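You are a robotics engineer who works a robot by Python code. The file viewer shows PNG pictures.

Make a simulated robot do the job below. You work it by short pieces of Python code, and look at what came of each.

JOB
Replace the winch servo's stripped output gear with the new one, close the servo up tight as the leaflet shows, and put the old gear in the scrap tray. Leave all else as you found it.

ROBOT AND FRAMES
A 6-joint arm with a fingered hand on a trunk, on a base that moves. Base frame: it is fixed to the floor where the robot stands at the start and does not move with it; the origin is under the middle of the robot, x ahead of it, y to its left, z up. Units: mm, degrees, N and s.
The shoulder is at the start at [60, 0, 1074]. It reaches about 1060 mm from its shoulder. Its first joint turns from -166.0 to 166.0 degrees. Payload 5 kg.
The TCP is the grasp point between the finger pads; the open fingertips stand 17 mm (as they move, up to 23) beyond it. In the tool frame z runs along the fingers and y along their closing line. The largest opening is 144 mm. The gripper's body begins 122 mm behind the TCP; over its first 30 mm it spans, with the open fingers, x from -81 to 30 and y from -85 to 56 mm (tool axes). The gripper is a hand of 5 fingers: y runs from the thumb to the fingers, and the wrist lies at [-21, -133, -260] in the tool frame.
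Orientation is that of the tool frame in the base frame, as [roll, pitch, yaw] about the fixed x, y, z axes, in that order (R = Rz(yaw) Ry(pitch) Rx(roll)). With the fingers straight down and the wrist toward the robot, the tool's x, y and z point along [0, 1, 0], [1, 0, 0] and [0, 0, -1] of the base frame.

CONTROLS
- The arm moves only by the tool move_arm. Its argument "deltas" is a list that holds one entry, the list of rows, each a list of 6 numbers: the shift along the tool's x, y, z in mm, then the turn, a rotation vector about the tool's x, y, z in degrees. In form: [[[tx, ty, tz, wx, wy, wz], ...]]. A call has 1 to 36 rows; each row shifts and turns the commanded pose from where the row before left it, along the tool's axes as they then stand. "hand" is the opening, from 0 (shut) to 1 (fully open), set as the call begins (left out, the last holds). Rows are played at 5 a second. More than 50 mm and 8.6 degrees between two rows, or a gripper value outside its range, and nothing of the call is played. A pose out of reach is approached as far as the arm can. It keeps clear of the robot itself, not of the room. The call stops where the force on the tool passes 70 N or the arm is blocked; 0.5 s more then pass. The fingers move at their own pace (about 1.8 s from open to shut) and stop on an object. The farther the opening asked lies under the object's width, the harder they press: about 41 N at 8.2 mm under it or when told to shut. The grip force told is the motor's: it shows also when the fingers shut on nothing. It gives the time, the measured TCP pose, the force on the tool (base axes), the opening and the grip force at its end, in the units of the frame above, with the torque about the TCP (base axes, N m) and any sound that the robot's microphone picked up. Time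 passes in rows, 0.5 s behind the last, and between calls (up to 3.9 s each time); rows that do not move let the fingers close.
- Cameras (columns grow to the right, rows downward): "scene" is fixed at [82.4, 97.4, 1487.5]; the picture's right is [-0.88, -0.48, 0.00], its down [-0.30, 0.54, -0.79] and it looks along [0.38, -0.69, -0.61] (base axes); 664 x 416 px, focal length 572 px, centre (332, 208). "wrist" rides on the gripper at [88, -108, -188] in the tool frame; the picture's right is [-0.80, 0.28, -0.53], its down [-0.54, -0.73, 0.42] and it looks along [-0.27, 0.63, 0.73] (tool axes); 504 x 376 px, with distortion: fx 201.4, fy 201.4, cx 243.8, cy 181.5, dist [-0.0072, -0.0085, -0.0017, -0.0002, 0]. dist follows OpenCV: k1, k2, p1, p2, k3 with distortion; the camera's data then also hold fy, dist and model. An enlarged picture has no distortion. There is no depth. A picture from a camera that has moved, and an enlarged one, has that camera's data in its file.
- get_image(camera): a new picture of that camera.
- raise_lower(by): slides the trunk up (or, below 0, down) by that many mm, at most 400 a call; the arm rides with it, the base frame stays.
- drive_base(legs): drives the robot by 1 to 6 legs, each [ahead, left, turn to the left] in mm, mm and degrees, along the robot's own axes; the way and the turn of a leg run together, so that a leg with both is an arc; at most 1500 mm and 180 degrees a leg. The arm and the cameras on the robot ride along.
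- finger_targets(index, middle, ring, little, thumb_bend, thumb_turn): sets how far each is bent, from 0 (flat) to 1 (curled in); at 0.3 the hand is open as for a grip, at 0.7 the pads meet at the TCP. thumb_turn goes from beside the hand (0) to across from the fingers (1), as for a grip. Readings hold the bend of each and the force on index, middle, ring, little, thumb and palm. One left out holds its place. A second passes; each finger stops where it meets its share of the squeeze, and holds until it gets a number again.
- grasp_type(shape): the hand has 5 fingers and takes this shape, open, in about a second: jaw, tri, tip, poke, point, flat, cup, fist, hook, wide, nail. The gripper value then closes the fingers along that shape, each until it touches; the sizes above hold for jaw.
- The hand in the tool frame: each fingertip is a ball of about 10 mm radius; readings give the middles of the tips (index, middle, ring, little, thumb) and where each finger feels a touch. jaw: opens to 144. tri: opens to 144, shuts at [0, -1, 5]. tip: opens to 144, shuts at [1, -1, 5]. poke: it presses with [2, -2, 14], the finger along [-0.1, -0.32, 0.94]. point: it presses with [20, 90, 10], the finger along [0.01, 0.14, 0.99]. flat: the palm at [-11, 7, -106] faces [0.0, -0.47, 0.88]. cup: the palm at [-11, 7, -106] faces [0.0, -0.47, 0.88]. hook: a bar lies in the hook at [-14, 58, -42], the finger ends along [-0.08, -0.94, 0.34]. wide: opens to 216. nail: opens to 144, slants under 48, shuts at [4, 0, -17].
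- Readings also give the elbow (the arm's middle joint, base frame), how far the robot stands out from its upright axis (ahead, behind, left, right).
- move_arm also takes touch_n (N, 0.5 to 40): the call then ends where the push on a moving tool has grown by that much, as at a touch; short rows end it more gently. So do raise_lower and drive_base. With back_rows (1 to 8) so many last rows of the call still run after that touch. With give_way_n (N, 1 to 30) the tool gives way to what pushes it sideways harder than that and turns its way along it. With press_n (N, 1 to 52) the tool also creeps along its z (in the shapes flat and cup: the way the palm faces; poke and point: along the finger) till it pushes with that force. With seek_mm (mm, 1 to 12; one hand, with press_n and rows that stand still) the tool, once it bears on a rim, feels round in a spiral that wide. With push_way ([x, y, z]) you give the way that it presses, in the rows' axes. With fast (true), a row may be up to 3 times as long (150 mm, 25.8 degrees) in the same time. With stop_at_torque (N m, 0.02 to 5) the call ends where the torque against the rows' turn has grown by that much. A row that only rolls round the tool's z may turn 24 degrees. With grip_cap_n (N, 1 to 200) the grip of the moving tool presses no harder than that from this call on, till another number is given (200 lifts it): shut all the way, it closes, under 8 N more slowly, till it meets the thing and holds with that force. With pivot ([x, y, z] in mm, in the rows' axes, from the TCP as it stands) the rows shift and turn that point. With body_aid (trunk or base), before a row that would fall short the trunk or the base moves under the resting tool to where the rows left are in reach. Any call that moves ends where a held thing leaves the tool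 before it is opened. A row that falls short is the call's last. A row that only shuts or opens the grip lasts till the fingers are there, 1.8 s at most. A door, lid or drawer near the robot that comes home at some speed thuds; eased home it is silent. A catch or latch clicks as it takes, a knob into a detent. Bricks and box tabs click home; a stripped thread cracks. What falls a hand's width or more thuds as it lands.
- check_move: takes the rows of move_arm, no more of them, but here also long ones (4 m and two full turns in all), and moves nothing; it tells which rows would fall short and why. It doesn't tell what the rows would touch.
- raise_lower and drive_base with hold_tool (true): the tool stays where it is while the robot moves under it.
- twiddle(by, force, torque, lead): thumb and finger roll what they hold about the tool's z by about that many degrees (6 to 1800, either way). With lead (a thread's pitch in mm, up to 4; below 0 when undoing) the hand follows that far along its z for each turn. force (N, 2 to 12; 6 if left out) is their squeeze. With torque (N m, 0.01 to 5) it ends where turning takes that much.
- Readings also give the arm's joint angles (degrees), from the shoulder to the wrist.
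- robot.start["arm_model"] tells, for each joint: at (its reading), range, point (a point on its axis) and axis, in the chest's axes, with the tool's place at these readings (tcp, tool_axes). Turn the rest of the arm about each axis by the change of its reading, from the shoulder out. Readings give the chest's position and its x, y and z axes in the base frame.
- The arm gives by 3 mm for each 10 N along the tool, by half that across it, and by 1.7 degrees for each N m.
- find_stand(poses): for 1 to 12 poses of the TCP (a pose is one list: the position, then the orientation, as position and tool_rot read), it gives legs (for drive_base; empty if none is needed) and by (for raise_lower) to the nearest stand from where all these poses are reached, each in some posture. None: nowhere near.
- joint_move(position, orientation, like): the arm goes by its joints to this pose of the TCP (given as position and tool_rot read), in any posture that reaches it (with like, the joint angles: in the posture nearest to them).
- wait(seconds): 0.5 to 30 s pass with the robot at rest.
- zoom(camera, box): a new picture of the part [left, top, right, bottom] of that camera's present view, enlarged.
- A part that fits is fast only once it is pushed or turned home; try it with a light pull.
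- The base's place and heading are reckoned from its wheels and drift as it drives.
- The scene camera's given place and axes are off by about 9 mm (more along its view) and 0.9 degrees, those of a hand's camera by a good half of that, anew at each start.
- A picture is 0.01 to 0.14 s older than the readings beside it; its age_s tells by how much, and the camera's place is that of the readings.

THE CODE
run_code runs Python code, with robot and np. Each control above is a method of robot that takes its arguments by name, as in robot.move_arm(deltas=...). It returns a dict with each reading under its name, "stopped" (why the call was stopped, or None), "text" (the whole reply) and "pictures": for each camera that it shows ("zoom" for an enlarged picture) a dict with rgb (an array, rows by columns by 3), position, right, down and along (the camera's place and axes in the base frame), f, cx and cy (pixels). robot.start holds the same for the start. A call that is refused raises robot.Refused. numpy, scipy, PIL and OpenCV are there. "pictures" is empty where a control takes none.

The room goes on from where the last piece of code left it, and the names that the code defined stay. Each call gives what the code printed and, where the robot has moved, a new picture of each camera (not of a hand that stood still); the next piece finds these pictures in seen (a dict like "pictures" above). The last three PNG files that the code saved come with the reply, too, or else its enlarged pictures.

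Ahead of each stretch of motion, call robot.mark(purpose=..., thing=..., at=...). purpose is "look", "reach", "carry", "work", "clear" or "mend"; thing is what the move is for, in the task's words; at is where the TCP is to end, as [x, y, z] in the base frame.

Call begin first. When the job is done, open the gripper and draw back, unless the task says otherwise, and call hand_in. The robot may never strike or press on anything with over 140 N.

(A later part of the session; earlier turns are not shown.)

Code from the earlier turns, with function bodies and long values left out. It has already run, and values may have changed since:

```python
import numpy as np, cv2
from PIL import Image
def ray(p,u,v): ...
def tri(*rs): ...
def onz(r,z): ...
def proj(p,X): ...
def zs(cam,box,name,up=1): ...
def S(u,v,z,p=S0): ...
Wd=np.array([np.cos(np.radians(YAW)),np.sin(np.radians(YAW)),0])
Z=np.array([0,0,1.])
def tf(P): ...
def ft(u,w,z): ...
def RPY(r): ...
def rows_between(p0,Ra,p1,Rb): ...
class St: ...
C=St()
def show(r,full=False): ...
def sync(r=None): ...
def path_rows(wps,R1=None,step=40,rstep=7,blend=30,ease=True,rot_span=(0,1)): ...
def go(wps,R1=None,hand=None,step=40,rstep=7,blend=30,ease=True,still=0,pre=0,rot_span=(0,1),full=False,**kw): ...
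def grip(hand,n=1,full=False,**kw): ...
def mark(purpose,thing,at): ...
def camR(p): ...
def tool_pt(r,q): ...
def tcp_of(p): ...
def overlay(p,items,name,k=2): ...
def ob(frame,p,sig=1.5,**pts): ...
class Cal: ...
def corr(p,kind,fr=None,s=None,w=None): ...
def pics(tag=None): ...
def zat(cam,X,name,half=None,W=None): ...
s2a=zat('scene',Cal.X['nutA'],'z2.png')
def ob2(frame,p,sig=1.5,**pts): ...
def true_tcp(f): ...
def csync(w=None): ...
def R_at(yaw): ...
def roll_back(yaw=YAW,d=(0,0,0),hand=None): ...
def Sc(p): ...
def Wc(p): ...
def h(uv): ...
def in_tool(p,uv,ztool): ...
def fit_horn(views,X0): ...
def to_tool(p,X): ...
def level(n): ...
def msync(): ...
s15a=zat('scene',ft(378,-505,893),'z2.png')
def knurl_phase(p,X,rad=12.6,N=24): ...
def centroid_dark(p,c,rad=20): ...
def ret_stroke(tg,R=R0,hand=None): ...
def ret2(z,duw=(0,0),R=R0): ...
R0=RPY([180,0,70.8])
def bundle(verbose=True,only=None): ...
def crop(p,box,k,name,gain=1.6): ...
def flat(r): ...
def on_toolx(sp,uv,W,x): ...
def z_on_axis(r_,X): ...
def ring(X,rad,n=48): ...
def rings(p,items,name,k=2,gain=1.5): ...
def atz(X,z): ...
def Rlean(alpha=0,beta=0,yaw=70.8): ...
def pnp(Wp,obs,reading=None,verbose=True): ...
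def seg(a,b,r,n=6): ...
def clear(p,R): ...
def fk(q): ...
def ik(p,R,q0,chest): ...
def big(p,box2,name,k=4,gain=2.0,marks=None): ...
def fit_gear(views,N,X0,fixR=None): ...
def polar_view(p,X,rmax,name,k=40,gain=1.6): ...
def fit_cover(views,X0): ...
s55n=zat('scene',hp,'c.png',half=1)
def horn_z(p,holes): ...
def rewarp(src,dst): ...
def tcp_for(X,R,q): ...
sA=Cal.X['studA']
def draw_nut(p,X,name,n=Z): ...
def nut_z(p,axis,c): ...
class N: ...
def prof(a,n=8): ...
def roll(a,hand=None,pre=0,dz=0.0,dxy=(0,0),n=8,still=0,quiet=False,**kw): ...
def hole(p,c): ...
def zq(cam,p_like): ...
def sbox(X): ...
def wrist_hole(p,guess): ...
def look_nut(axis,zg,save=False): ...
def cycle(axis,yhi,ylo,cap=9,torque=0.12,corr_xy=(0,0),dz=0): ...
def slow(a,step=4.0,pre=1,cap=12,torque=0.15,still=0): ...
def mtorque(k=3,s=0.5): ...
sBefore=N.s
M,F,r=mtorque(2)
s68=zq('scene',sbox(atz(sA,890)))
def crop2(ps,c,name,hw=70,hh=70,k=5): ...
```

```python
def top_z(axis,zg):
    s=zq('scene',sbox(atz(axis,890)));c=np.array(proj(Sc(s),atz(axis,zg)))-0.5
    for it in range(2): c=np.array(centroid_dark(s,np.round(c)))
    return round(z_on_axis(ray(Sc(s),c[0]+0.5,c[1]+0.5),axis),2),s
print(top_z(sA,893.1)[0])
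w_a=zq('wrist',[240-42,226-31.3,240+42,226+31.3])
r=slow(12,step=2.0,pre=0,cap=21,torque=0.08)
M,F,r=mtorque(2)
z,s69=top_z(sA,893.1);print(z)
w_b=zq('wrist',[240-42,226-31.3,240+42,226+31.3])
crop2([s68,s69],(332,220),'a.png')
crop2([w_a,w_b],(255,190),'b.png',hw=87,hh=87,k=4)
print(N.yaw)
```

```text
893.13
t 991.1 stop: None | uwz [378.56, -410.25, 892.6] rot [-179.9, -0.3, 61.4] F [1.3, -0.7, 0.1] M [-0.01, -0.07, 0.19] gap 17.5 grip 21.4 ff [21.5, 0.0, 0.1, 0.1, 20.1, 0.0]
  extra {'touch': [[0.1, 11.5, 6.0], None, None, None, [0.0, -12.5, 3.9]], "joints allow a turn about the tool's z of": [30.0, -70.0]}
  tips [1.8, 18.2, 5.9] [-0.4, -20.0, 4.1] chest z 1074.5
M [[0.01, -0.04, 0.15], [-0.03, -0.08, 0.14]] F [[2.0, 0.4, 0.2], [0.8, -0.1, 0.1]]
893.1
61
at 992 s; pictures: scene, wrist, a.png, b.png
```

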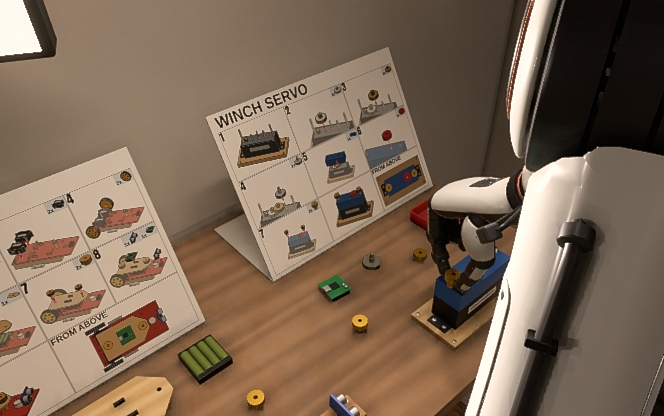

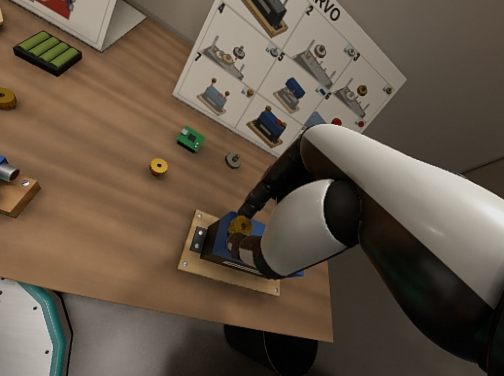

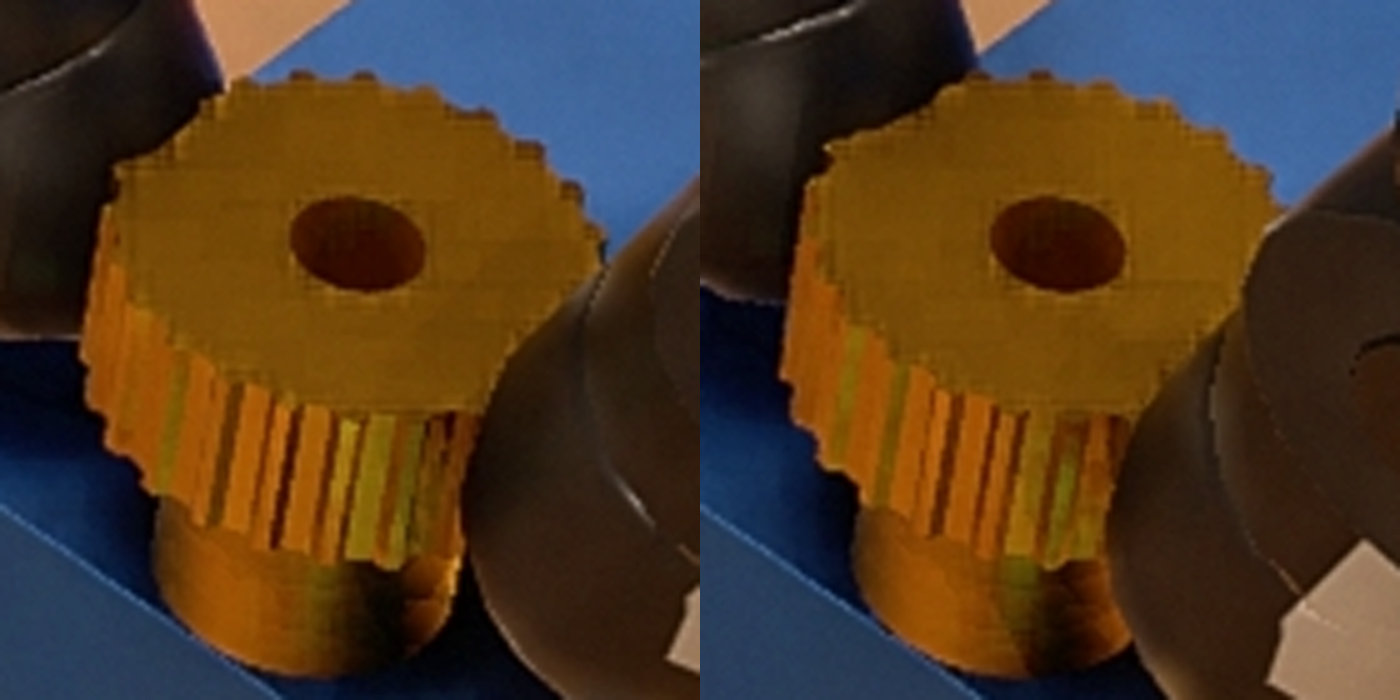

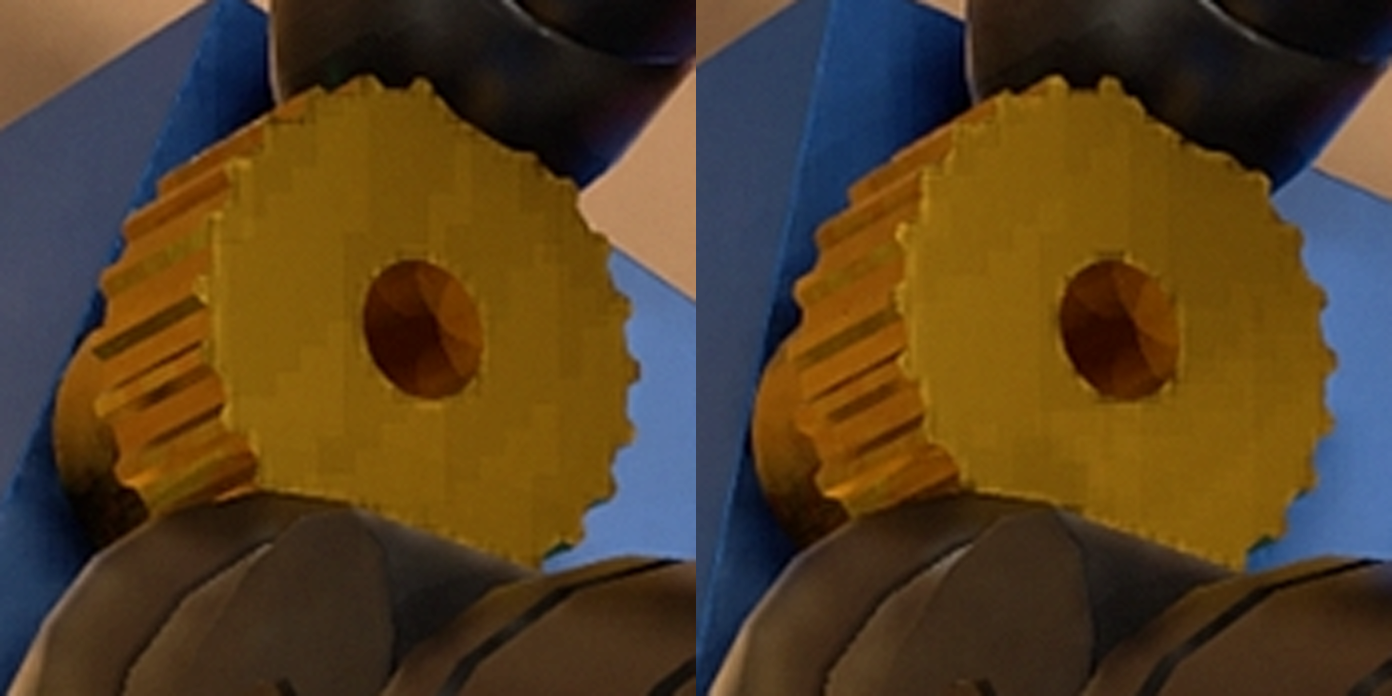

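```python
mark('clear','thumb nut',atz(sA,893))
r=grip(36/144,n=1)
z,s70=top_z(sA,893.1);print(z)
crop2([s69,s70],(332,220),'a.png')
W70=pics();r70=r
w70b=zat('wrist',(Cal.X['studA']+Cal.X['sf']+Cal.X['sb'])/3,'c.png',half=1.3,W=W70)
```

```text
t 993.6 stop: None | uwz [377.07, -408.12, 893.2] rot [-180.0, -0.2, 61.1] F [0.0, -0.3, 0.0] M [0.0, 0.0, 0.04] gap 36.2 grip 0.0 ff [0.1, 0.1, 0.0, 0.1, 0.0, 0.0]
  extra {'mean force': [0.67, -0.06, -0.45], "joints allow a turn about the tool's z of": [30.0, -70.0]}
  tips [0.0, 28.7, 6.5] [0.1, -29.4, 4.5] chest z 1074.5
893.13
settled uwz [377.94, -409.93, 892.76] [-179.93, -0.27, 61.19]
at 994 s; pictures: scene, wrist, a.png, c.png
```

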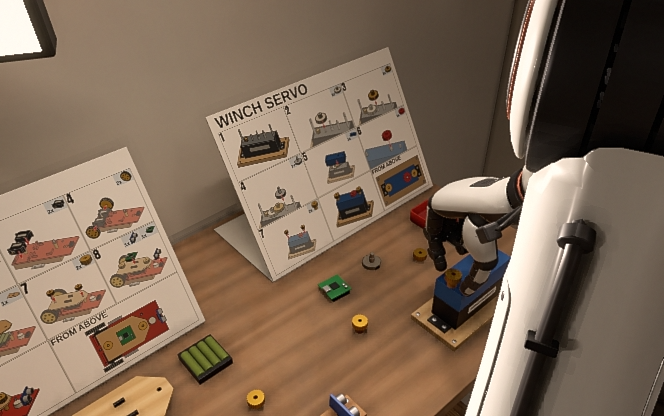

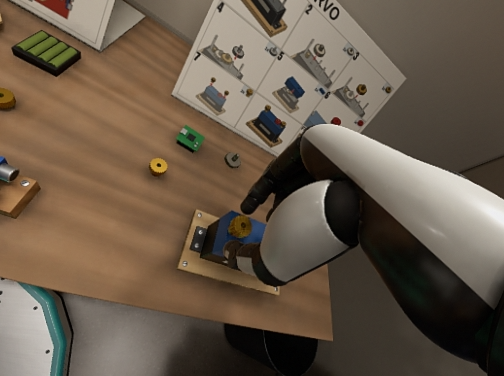

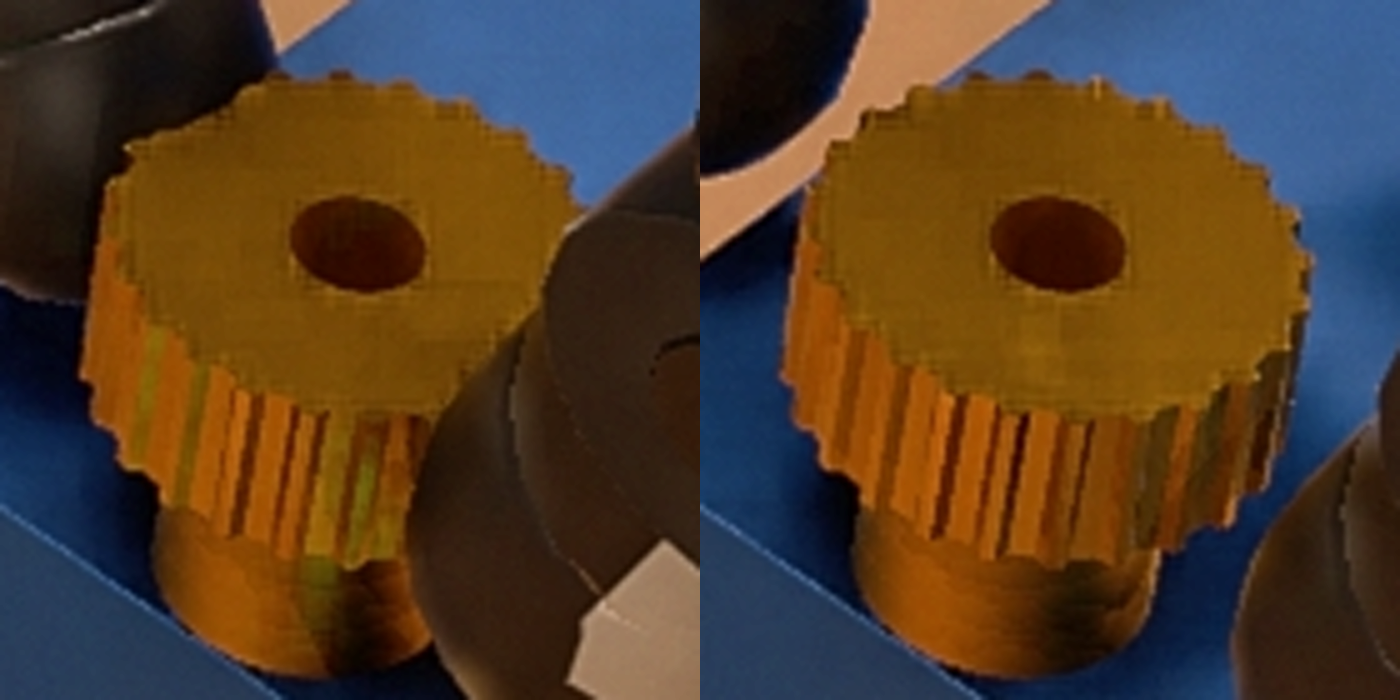

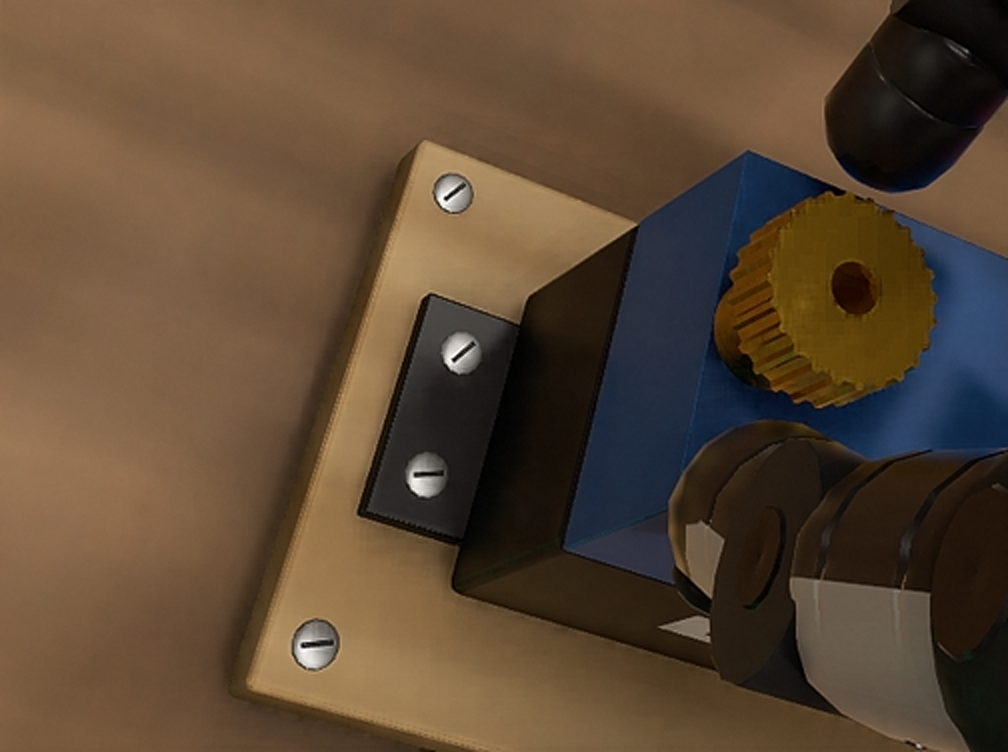

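```python
x70,tp70,tR70=pnp(W70,[(w70b,'sb',(455,191.5)),(w70b,'sf',(317,643.5)),(w70b,'tabb',(463,352)),(w70b,'tabf',(427.5,474)),(w70b,atz(sA,893.15),(854.5,288.5))],r70)
C.p=tp70.copy();C.R=R_at(61.1)
nB=onz(ray(Sc(s55n),*h((145,42.5))),803.2);print('nut B',tf(nB).round(2))
tg=tcp_for(nB,R0,np.array([0.9,-1.2,0]))+ft(0,0,10)
mark('reach','second thumb nut',tg-ft(0,0,10.5))
p0=C.p.copy()
r=go([atz(p0,928),atz(0.25*p0+0.75*tg,915),atz(tg,850),tg],R0,step=28,blend=22,still=1)
W71=pics();r71=r
w71a=zat('wrist',nB,'a.png',half=1.0,W=W71)
s71a=zat('scene',ft(378,-463,870),'b.png',half=1.4)
```

```text
pnp d [0.15, 0.94, 0.45, 0.09, 0.03, 0.02] cost 2.3 tcp [377.77, -408.99, 893.21]
nut B [ 460.1 -297.8  803.2]
t 996.4 stop: None | uwz [461.18, -299.84, 811.7] rot [-179.9, 0.2, 70.5] F [-0.4, 0.3, 0.0] M [-0.01, -0.01, 0.0] gap 36.0 grip 0.1 ff [0.0, 0.1, 0.0, 0.0, 0.0, 0.0]
  extra {"joints allow a turn about the tool's z of": [20.0, -80.0]}
  tips [0.6, 29.1, 5.8] [0.1, -29.4, 4.5] chest z 1074.5
  rows 13 cmd uwz [461.32, -298.7, 813.2]
settled uwz [461.74, -300.04, 812.41] [-179.88, 0.15, 70.68]
at 996 s; pictures: scene, wrist, a.png, b.png
```

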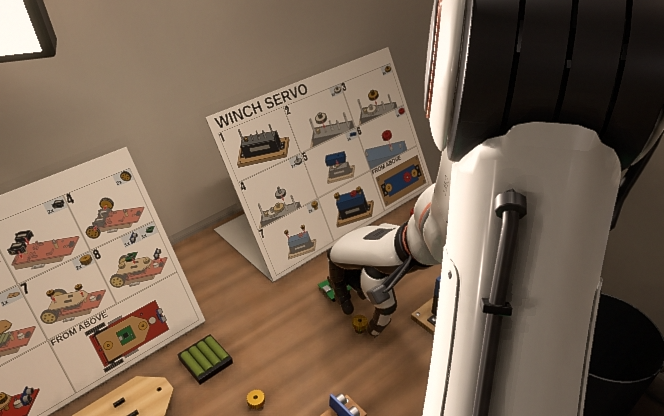

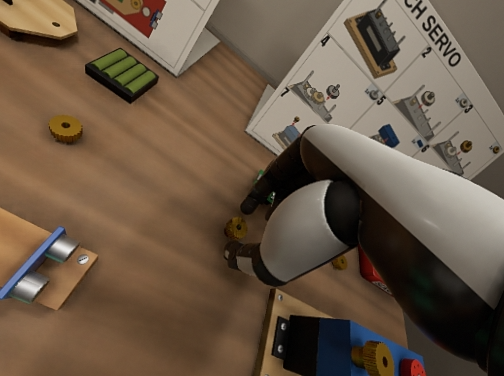

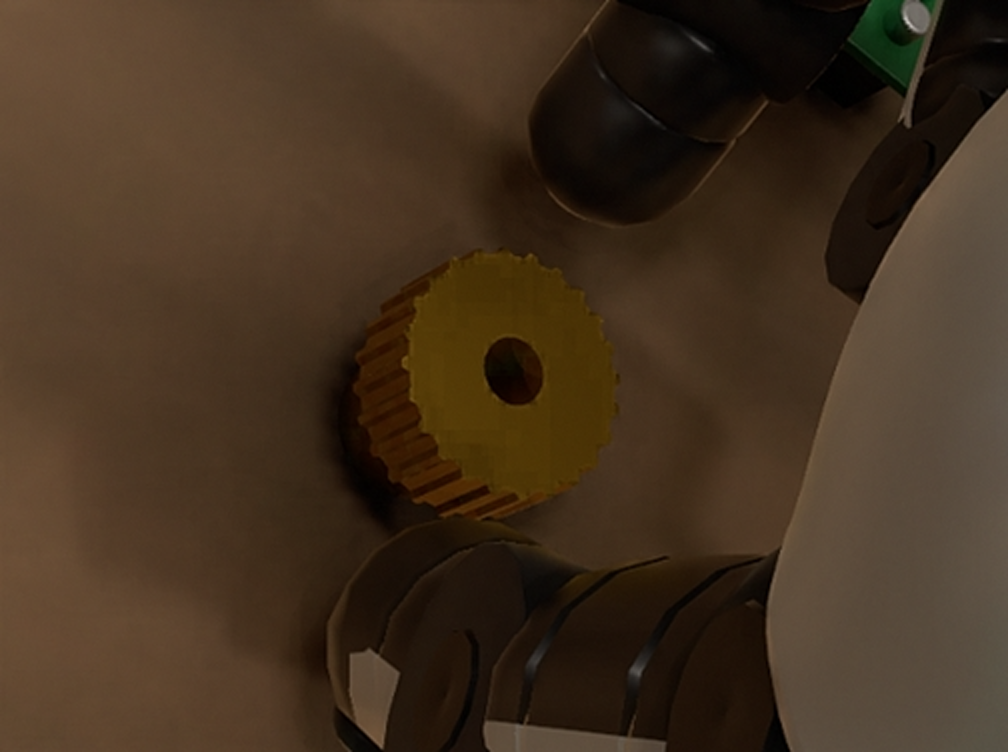

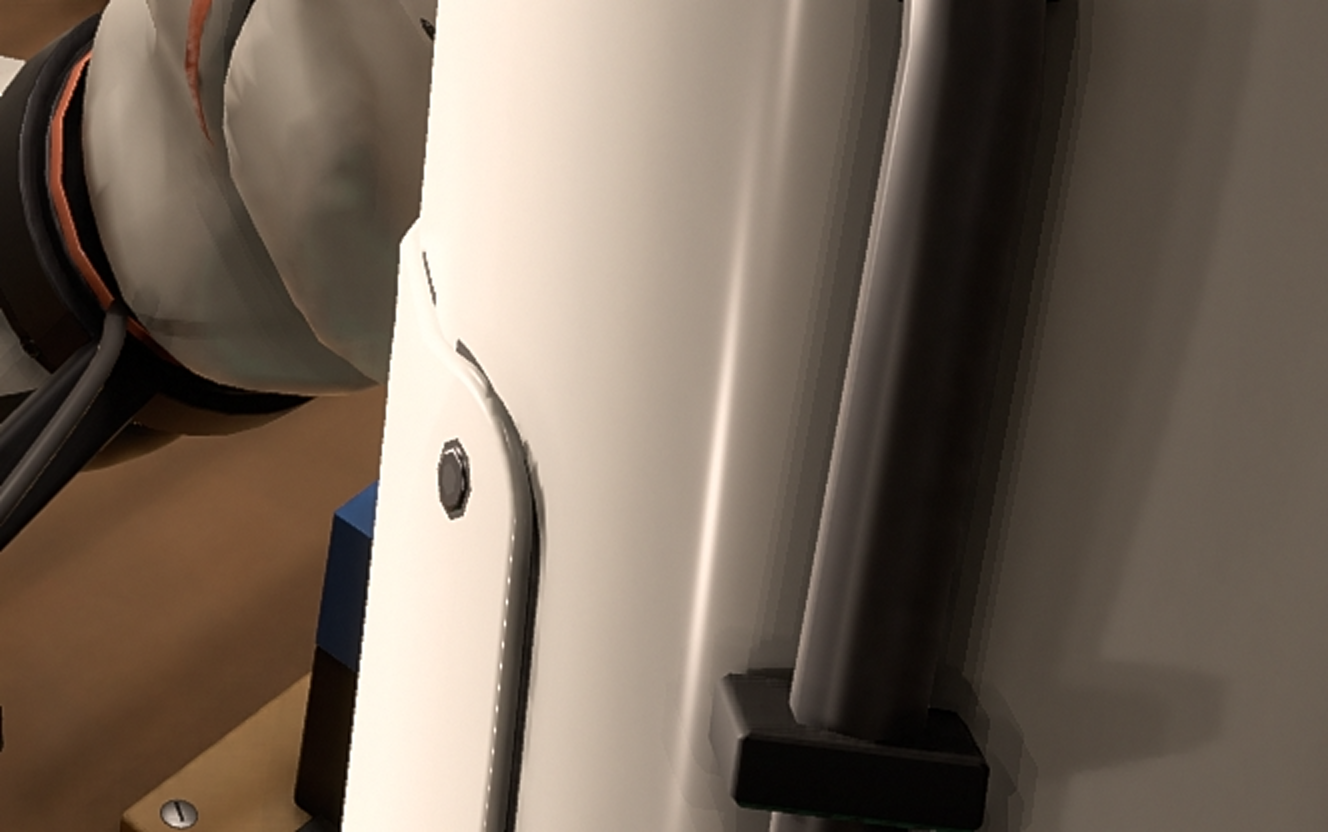

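```python
x71,tp71,tR71=pnp(W71,[(w71a,nB,(514,371))],r71)
print('nut in tool',tR71.inv().apply(nB-tp71).round(2))
C.p=tp71.copy()
tg=tcp_for(nB,R0,np.array([0.9,-1.2,0.3]))
r=go([atz(tg,tg[2]+4),tg],R0,step=4,blend=2,still=1)
W72=pics();r72=r
w72a=zq('wrist',[240-42,226-31.3,240+42,226+31.3])
hc=wrist_hole(w72a,np.array(proj(Wc(w72a),nB)));print(hc)
x72,tp72,tR72=pnp(W72,[(w72a,nB,hc[0]*2-0.5+np.array([1.5,0]))],r72)
q=tR72.inv().apply(nB-tp72);print('nut in tool',q.round(2))
assert abs(q[0]-0.9)<1.2 and abs(q[1]+1.2)<1.5
r=grip(0,n=1,grip_cap_n=10)
assert 17<r['finger_gap']<26
C.p=tp72.copy()
sB=Cal.X['studB'];Y0=107
tg=tcp_for(atz(sB,908.5),R_at(Y0),np.array([1.1,-1.3,q[2]]))
mark('carry','second thumb nut',tg-ft(0,0,11))
p0=C.p.copy()
r=go([atz(p0,932),atz(tg,932),tg],R_at(Y0),step=30,rstep=6,blend=35,rot_span=(0.1,0.95),still=1)
W73=pics();r73=r
w73a=zat('wrist',atz(sB,895),'a.png',half=1.0,W=W73)
s73a=zat('scene',atz(sB,890),'b.png',half=1.0)
w73b=zat('wrist',(Cal.X['sf']+Cal.X['nutA'])/2,'c.png',half=1.4,W=W73)
```

```text
pnp d [-0.4, 0.52, -1.04, 0.0, 0.0, 0.0] cost 1.5 tcp [461.19, -299.69, 811.37]
nut in tool [ 1.9 -1.1  8.2]
t 997.4 stop: None | uwz [461.39, -299.23, 805.4] rot [-180.0, 0.3, 70.5] F [-0.6, -0.6, -1.0] M [0.02, 0.01, 0.0] gap 36.0 grip 0.0 ff [0.1, 0.1, 0.0, 0.0, 0.1, 0.0]
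  extra {"joints allow a turn about the tool's z of": [20.0, -80.0]}
  tips [0.6, 29.1, 5.8] [0.1, -29.4, 4.5] chest z 1074.5
  rows 5 cmd uwz [461.32, -298.7, 803.5]
settled uwz [461.04, -298.5, 804.24] [-179.91, 0.07, 70.55]
(array([267.8, 190.8]), 787.5)
pnp d [0.54, -0.17, 0.24, 0.0, -0.0, -0.0] cost 1.3 tcp [461.6, -298.48, 804.47]
nut in tool [ 0.7 -1.5  1.3]
t 998.9 stop: None | uwz [461.2, -299.3, 805.3] rot [-180.0, 0.3, 70.5] F [0.4, 0.1, 0.4] M [0.02, -0.02, -0.01] gap 22.4 grip 9.5 ff [8.3, 0.0, 0.1, 0.1, 8.4, 0.0]
  extra {'mean force': [0.02, 0.09, -0.09], 'touch': [[0.2, 10.8, 5.1], None, None, None, [1.2, -12.8, 3.9]], "joints allow a turn about the tool's z of": [20.0, -80.0]}
  tips [0.6, 18.7, 5.0] [1.5, -21.3, 4.6] chest z 1074.4
t 1002.7 stop: None | uwz [379.18, -516.47, 911.4] rot [-179.9, 0.0, 106.9] F [0.5, -0.7, -1.1] M [0.01, -0.03, -0.01] gap 22.0 grip 10.1 ff [8.1, 0.0, 0.0, 0.1, 8.0, 0.1]
  extra {'touch': [[1.9, 12.5, 4.6], None, None, None, [0.5, -13.0, 4.1]], "joints allow a turn about the tool's z of": [80.0, -20.0]}
  tips [0.6, 18.7, 5.0] [1.5, -21.3, 4.6] chest z 1074.5
  rows 17 cmd uwz [379.68, -516.95, 909.78]
settled uwz [380.33, -515.99, 911.76] [-179.88, -0.01, 107.03]
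at 1003 s; pictures: scene, wrist, a.png, b.png, c.png
```

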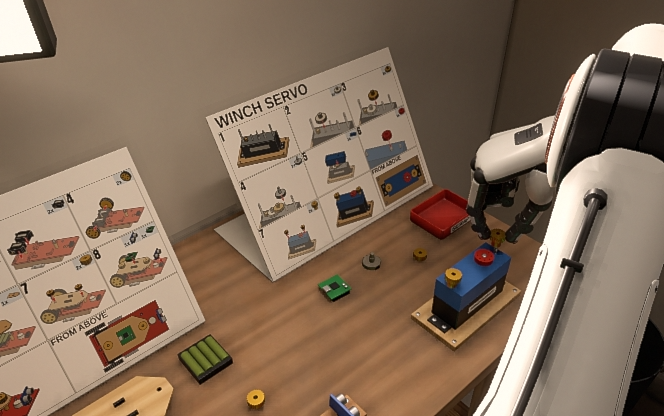

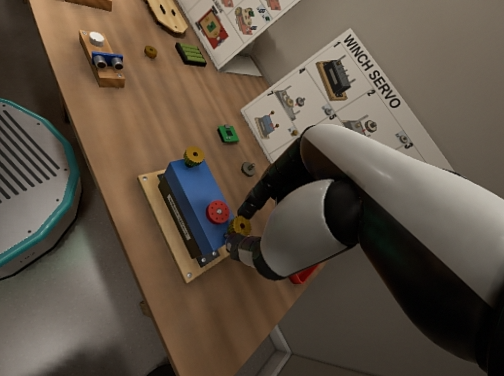

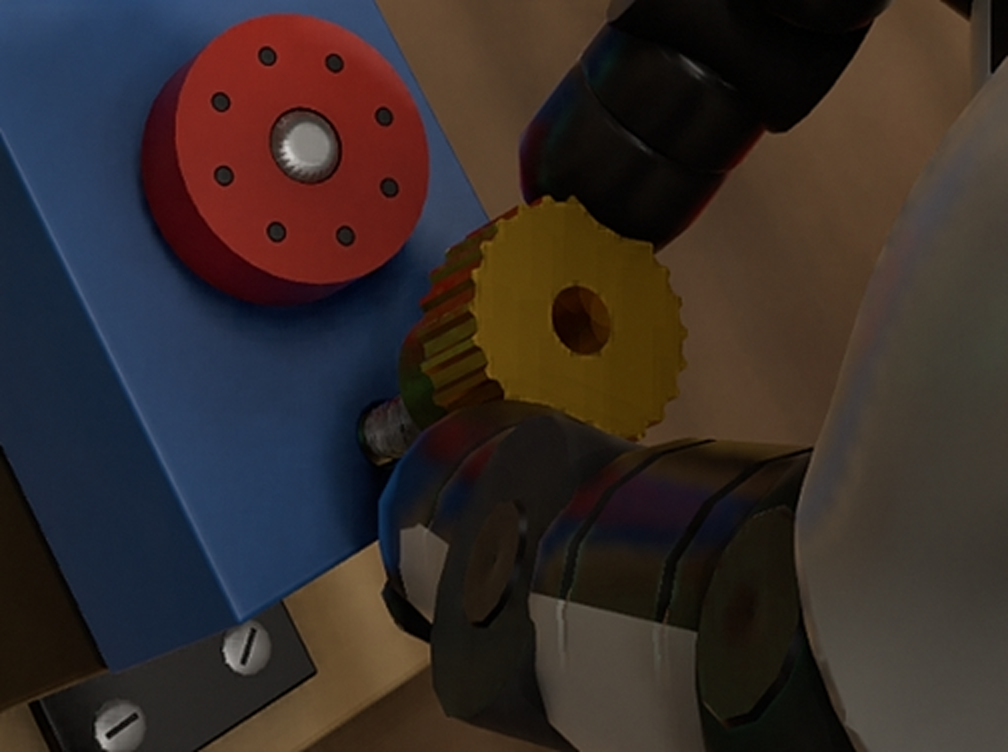

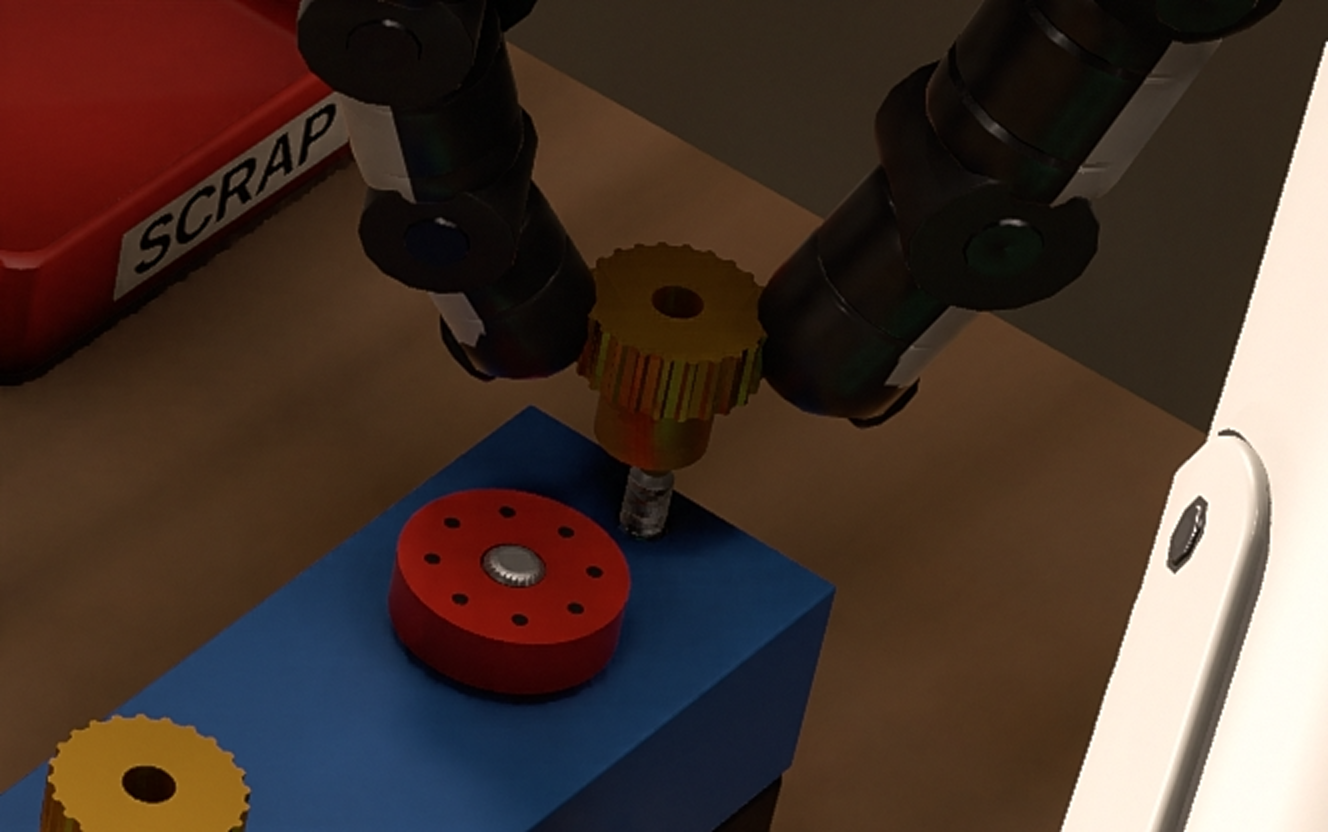

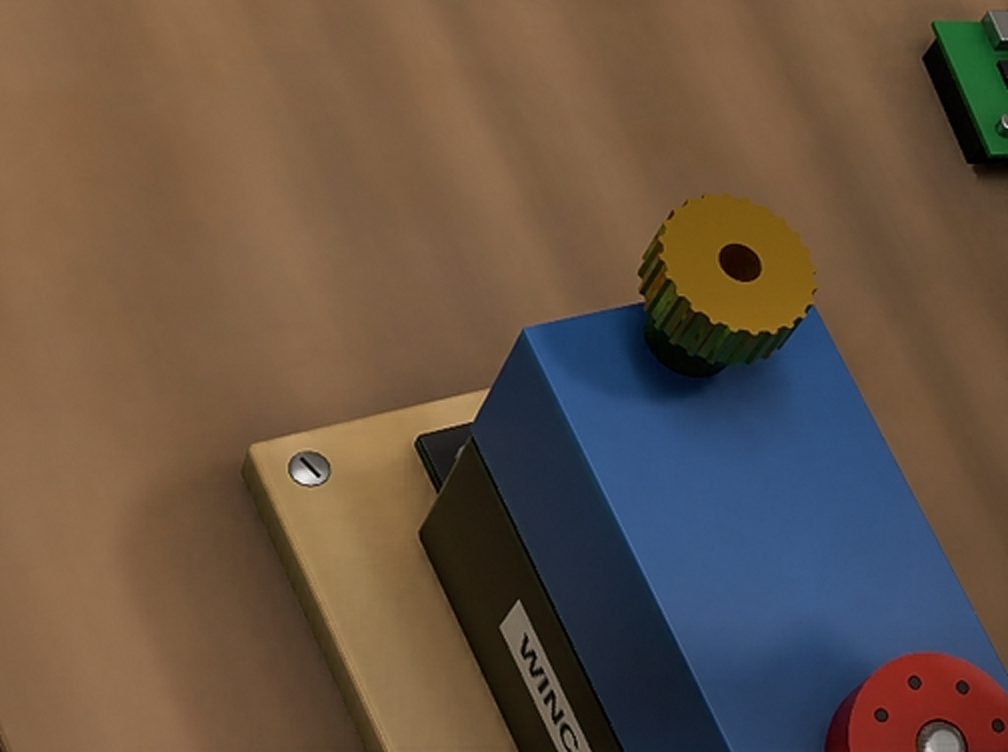

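```python
x73,tp73,tR73=pnp(W73,[(w73b,'sf',(310,466.5)),(w73b,atz(sA,893.15),(740.5,262)),(w73a,'horn',(308,145)),(w73a,'tabR',(249,647))],r73)
X,e=tri(ray(corr(w73a,'W',x73),*h((581.5,320))),ray(Sc(s73a),*h((677.5,302))));print('nut top',tf(X).round(2),e,'in tool',tR73.inv().apply(X-tp73).round(2),'stud',tf(sB))
def draw_nut(p,X,name,ax,n=Z):
    im=cv2.resize(p['rgb'],None,fx=2,fy=2,interpolation=cv2.INTER_CUBIC).copy()
    im=np.clip(im*1.4,0,255).astype(np.uint8)
    a=np.linspace(0,2*np.pi,48)
    e1=np.cross(n,Wd);e1/=np.linalg.norm(e1);e2=np.cross(n,e1)
    for dz,rad in ((0,12.0),(0,3.3),(10,12.0),(23,7.5)):
        for t in a:
            u,v=np.array(proj(p,X-dz*n+rad*(np.cos(t)*e1+np.sin(t)*e2)))*2-0.5
            cv2.circle(im,(int(round(u)),int(round(v))),1,(0,255,0),-1)
    for z in np.arange(866,881,1.0):
        u,v=np.array(proj(p,atz(ax,z)))*2-0.5;cv2.circle(im,(int(round(u)),int(round(v))),1,(255,0,0),-1)
    Image.fromarray(im).save(name)
draw_nut(Sc(s73a),X,'a.png',sB);draw_nut(corr(w73a,'W',x73),X,'b.png',sB)
cx,cy=centroid_dark(s15a,(361.5,185.6));print('orig B',z_on_axis(ray(Sc(s15a),cx+0.5,cy+0.5),sB))
```

```text
pnp d [-0.3, 0.21, -0.1, -0.07, 0.01, -0.04] cost 3.2 tcp [379.98, -515.9, 911.66]
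nut top [ 379.1 -515.5  909.7] [0.1, 0.1] in tool [ 0.8 -0.5  2. ] stud [ 378.  -516.8  880.2]
orig B 893.381896239313
at 1003 s; pictures: a.png, b.png
```

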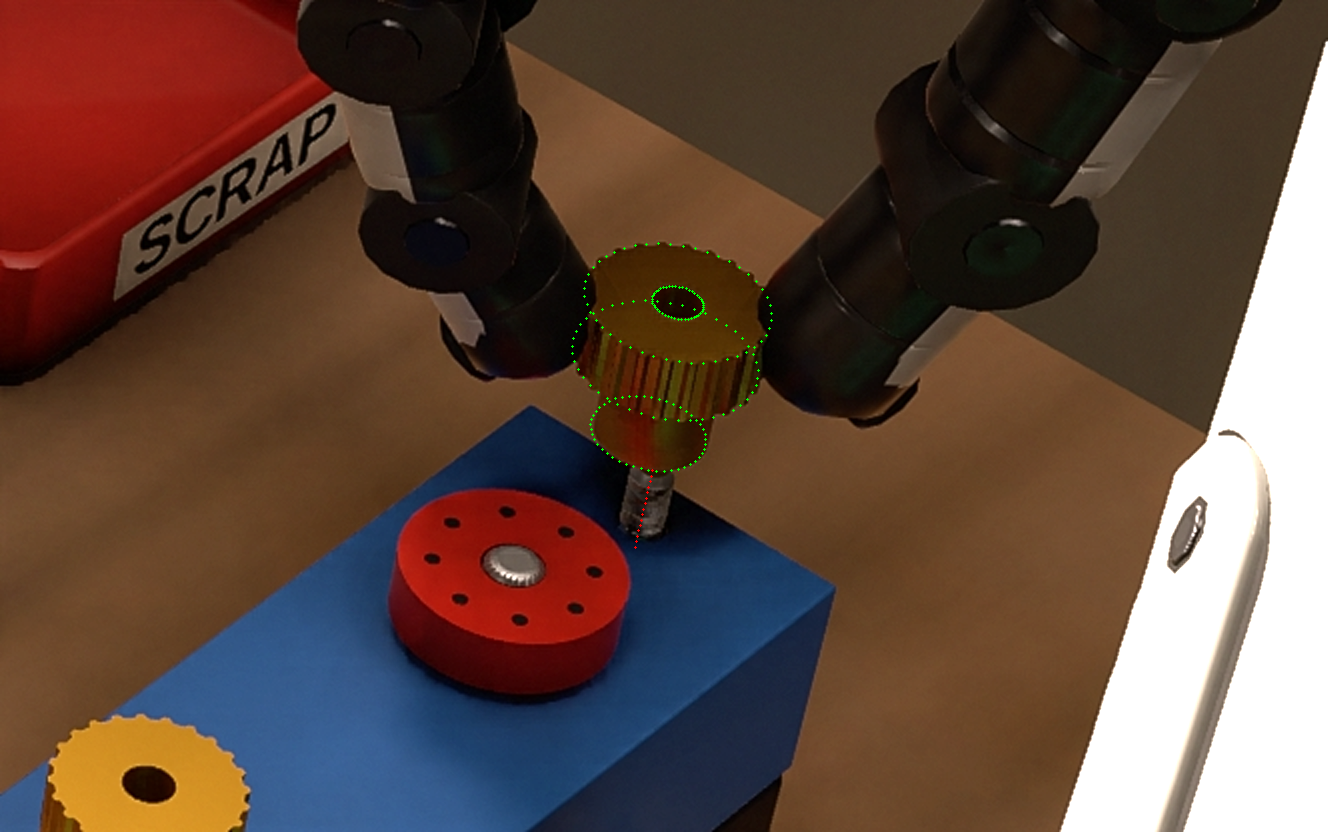

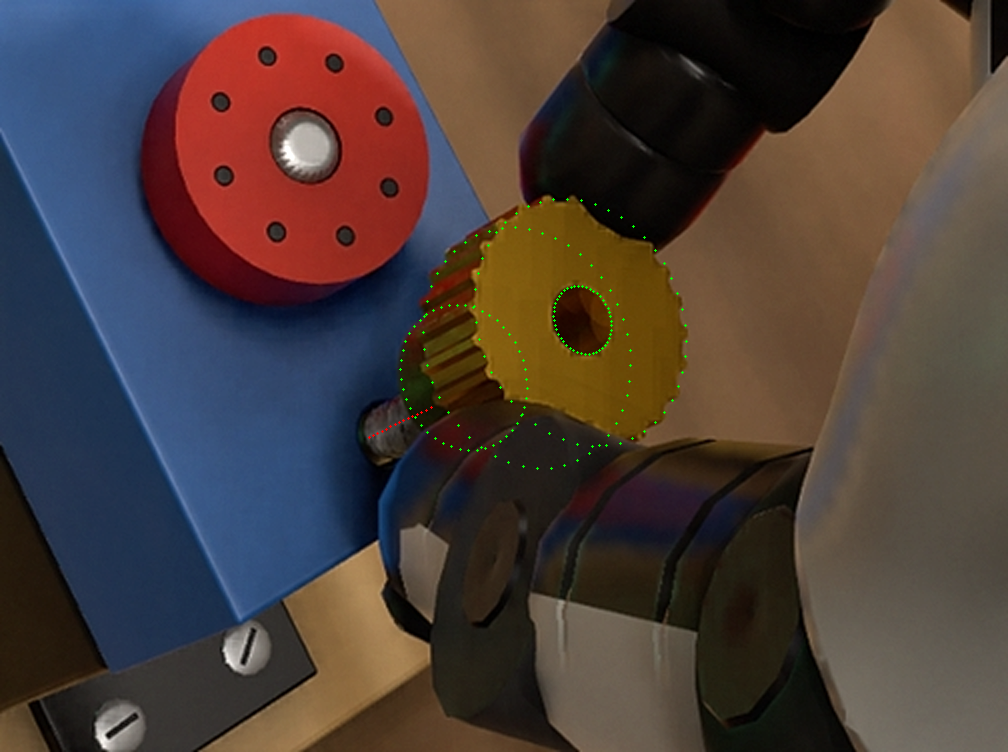

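```python
C.p=tp73.copy();p0=C.p.copy()
d=ft(-0.85,-1.15,0)
r=go([p0+d+ft(0,0,-2.5),p0+d+ft(0,0,-15)],None,step=1.5,blend=1,ease=False,touch_n=3)
zc=C.p[2];C.p=atz(p0+d,zc);C.R=R_at(Y0)
z,s74=top_z(sB,897.3);print('nut top',z)
W74=pics();r74=r
w74a=zat('wrist',atz(sB,895),'a.png',half=1.0,W=W74)
s74a=zat('scene',atz(sB,890),'b.png',half=1.0)
```

```text
t 1005.6 stop: stopped in row 11: the force on the tool changed by as much as was asked; the commanded pose now lies on the row's line, as far along as the tool got | uwz [378.05, -516.87, 898.4] rot [-179.9, 0.1, 106.9] F [0.1, -2.2, -1.0] M [-0.01, -0.01, 0.0] gap 22.0 grip 10.4 ff [7.9, 0.0, 0.0, 0.1, 8.8, 0.0]
  extra {'touch': [[0.9, 10.9, 5.2], None, None, None, [0.8, -13.4, 3.4]], "joints allow a turn about the tool's z of": [80.0, -20.0], 'stopped in row 11': "the force on the tool changed by as much as was asked; the commanded pose now lies on the row's line, as far along as the tool got"}
  tips [0.6, 18.7, 5.0] [1.5, -21.3, 4.6] chest z 1074.4
  rows 11 cmd uwz [378.05, -516.87, 898.4]
nut top 897.32
settled uwz [379.5, -518.41, 899.63] [-179.84, 0.02, 107.03]
at 1006 s; pictures: scene, wrist, a.png, b.png
```

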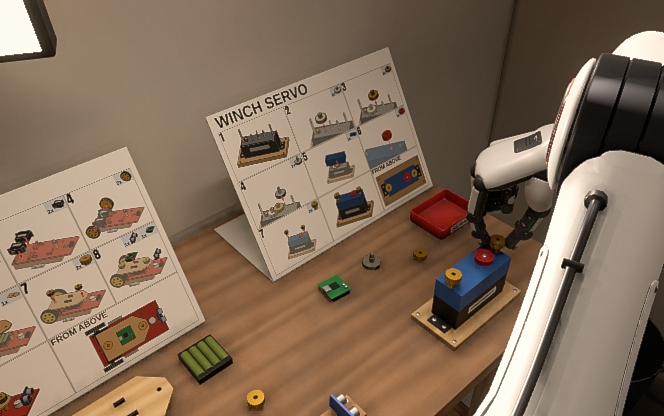

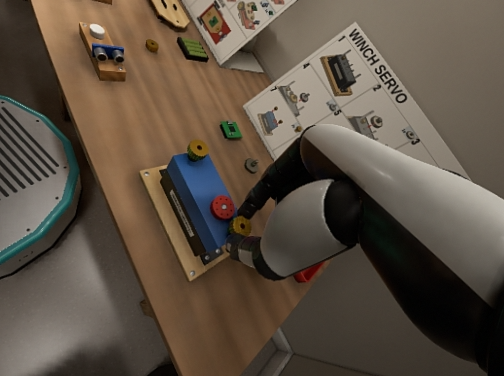

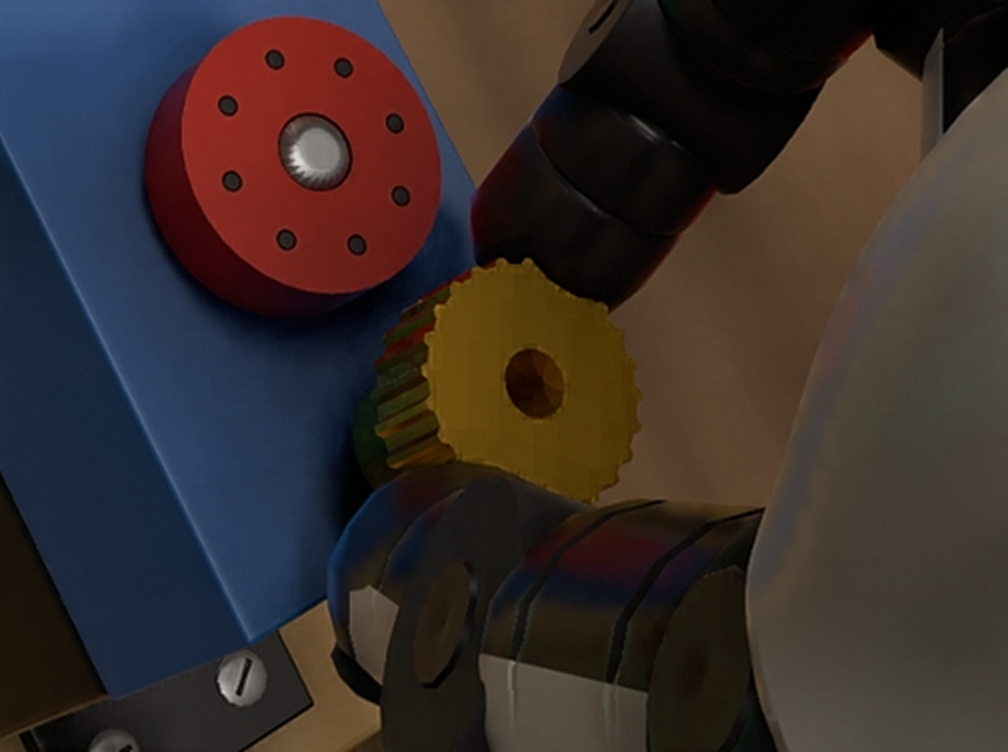

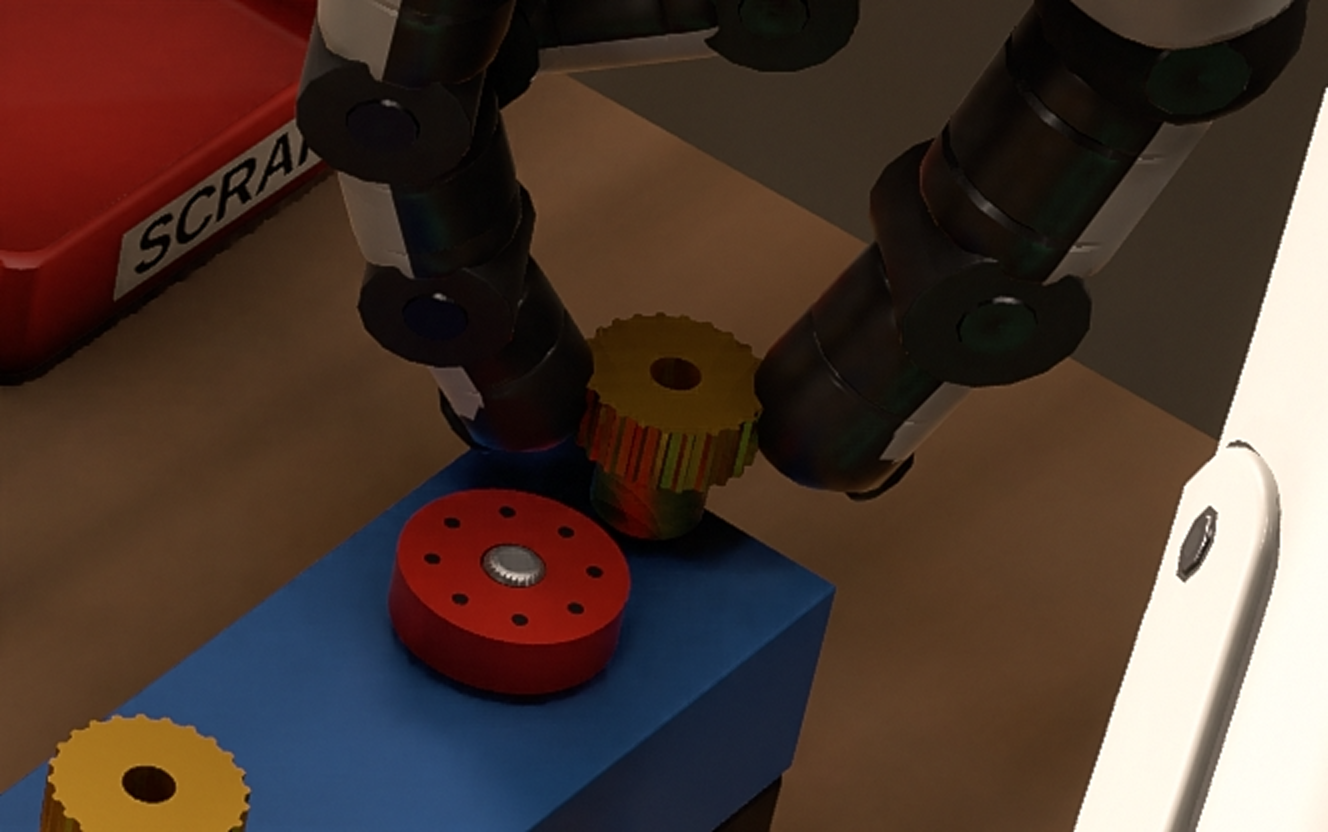

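```python
def yaw_lim(ztcp):
    dz=ztcp-5.8-881.4;rb=np.sqrt(max(11.3**2-dz**2,0)) if dz<11.3 else None
    if rb is None: return 120,33
    th=max(np.degrees(np.arccos(np.clip((r_**2+30.4**2-(15+rb)**2)/(2*r_*30.4),-1,1))) for r_ in (20,23,26))
    return min(120,70.8+90-th-4),max(33,70.8-90+th+3)
for zt in (899,898,897,896,895,894): print(zt,np.round(yaw_lim(zt),1))
mark('work','second thumb nut',atz(sB,895))
N.yaw=Y0;N.total=0;N.z=897.32
r=roll(Y0-33,dz=0.6,n=10,stop_at_torque=0.15);N.total+=Y0-33
if not r['stopped']:
    r=roll(N.yaw-118,hand=31/144,pre=1,n=6)
    z,q=look_nut(sB,897.1,save=True)
```

```text
899 [120  33]
898 [119.8  33. ]
897 [114.1  33. ]
896 [110.2  33. ]
895 [107.1  33.5]
894 [104.7  35.9]
t 1007.9 stop None pivot [376.1, -516.7, 897.8] rot [179.8, 0.0, 33.1] Ft [-0.2, 1.0, 0.2] Mz 0.07 gap 22.0 ff 9.0 8.5 {}
t 1010.8 stop None pivot [377.1, -517.4, 897.5] rot [-179.9, 0.1, 118.0] Ft [0.5, -0.7, -0.1] Mz -0.02 gap 28.8 ff 0.0 0.0 {}
   nut top 897.14 in tool [1.02, -0.86, 0.44] area 752
at 1011 s; pictures: scene, wrist, a.png, b.png
```

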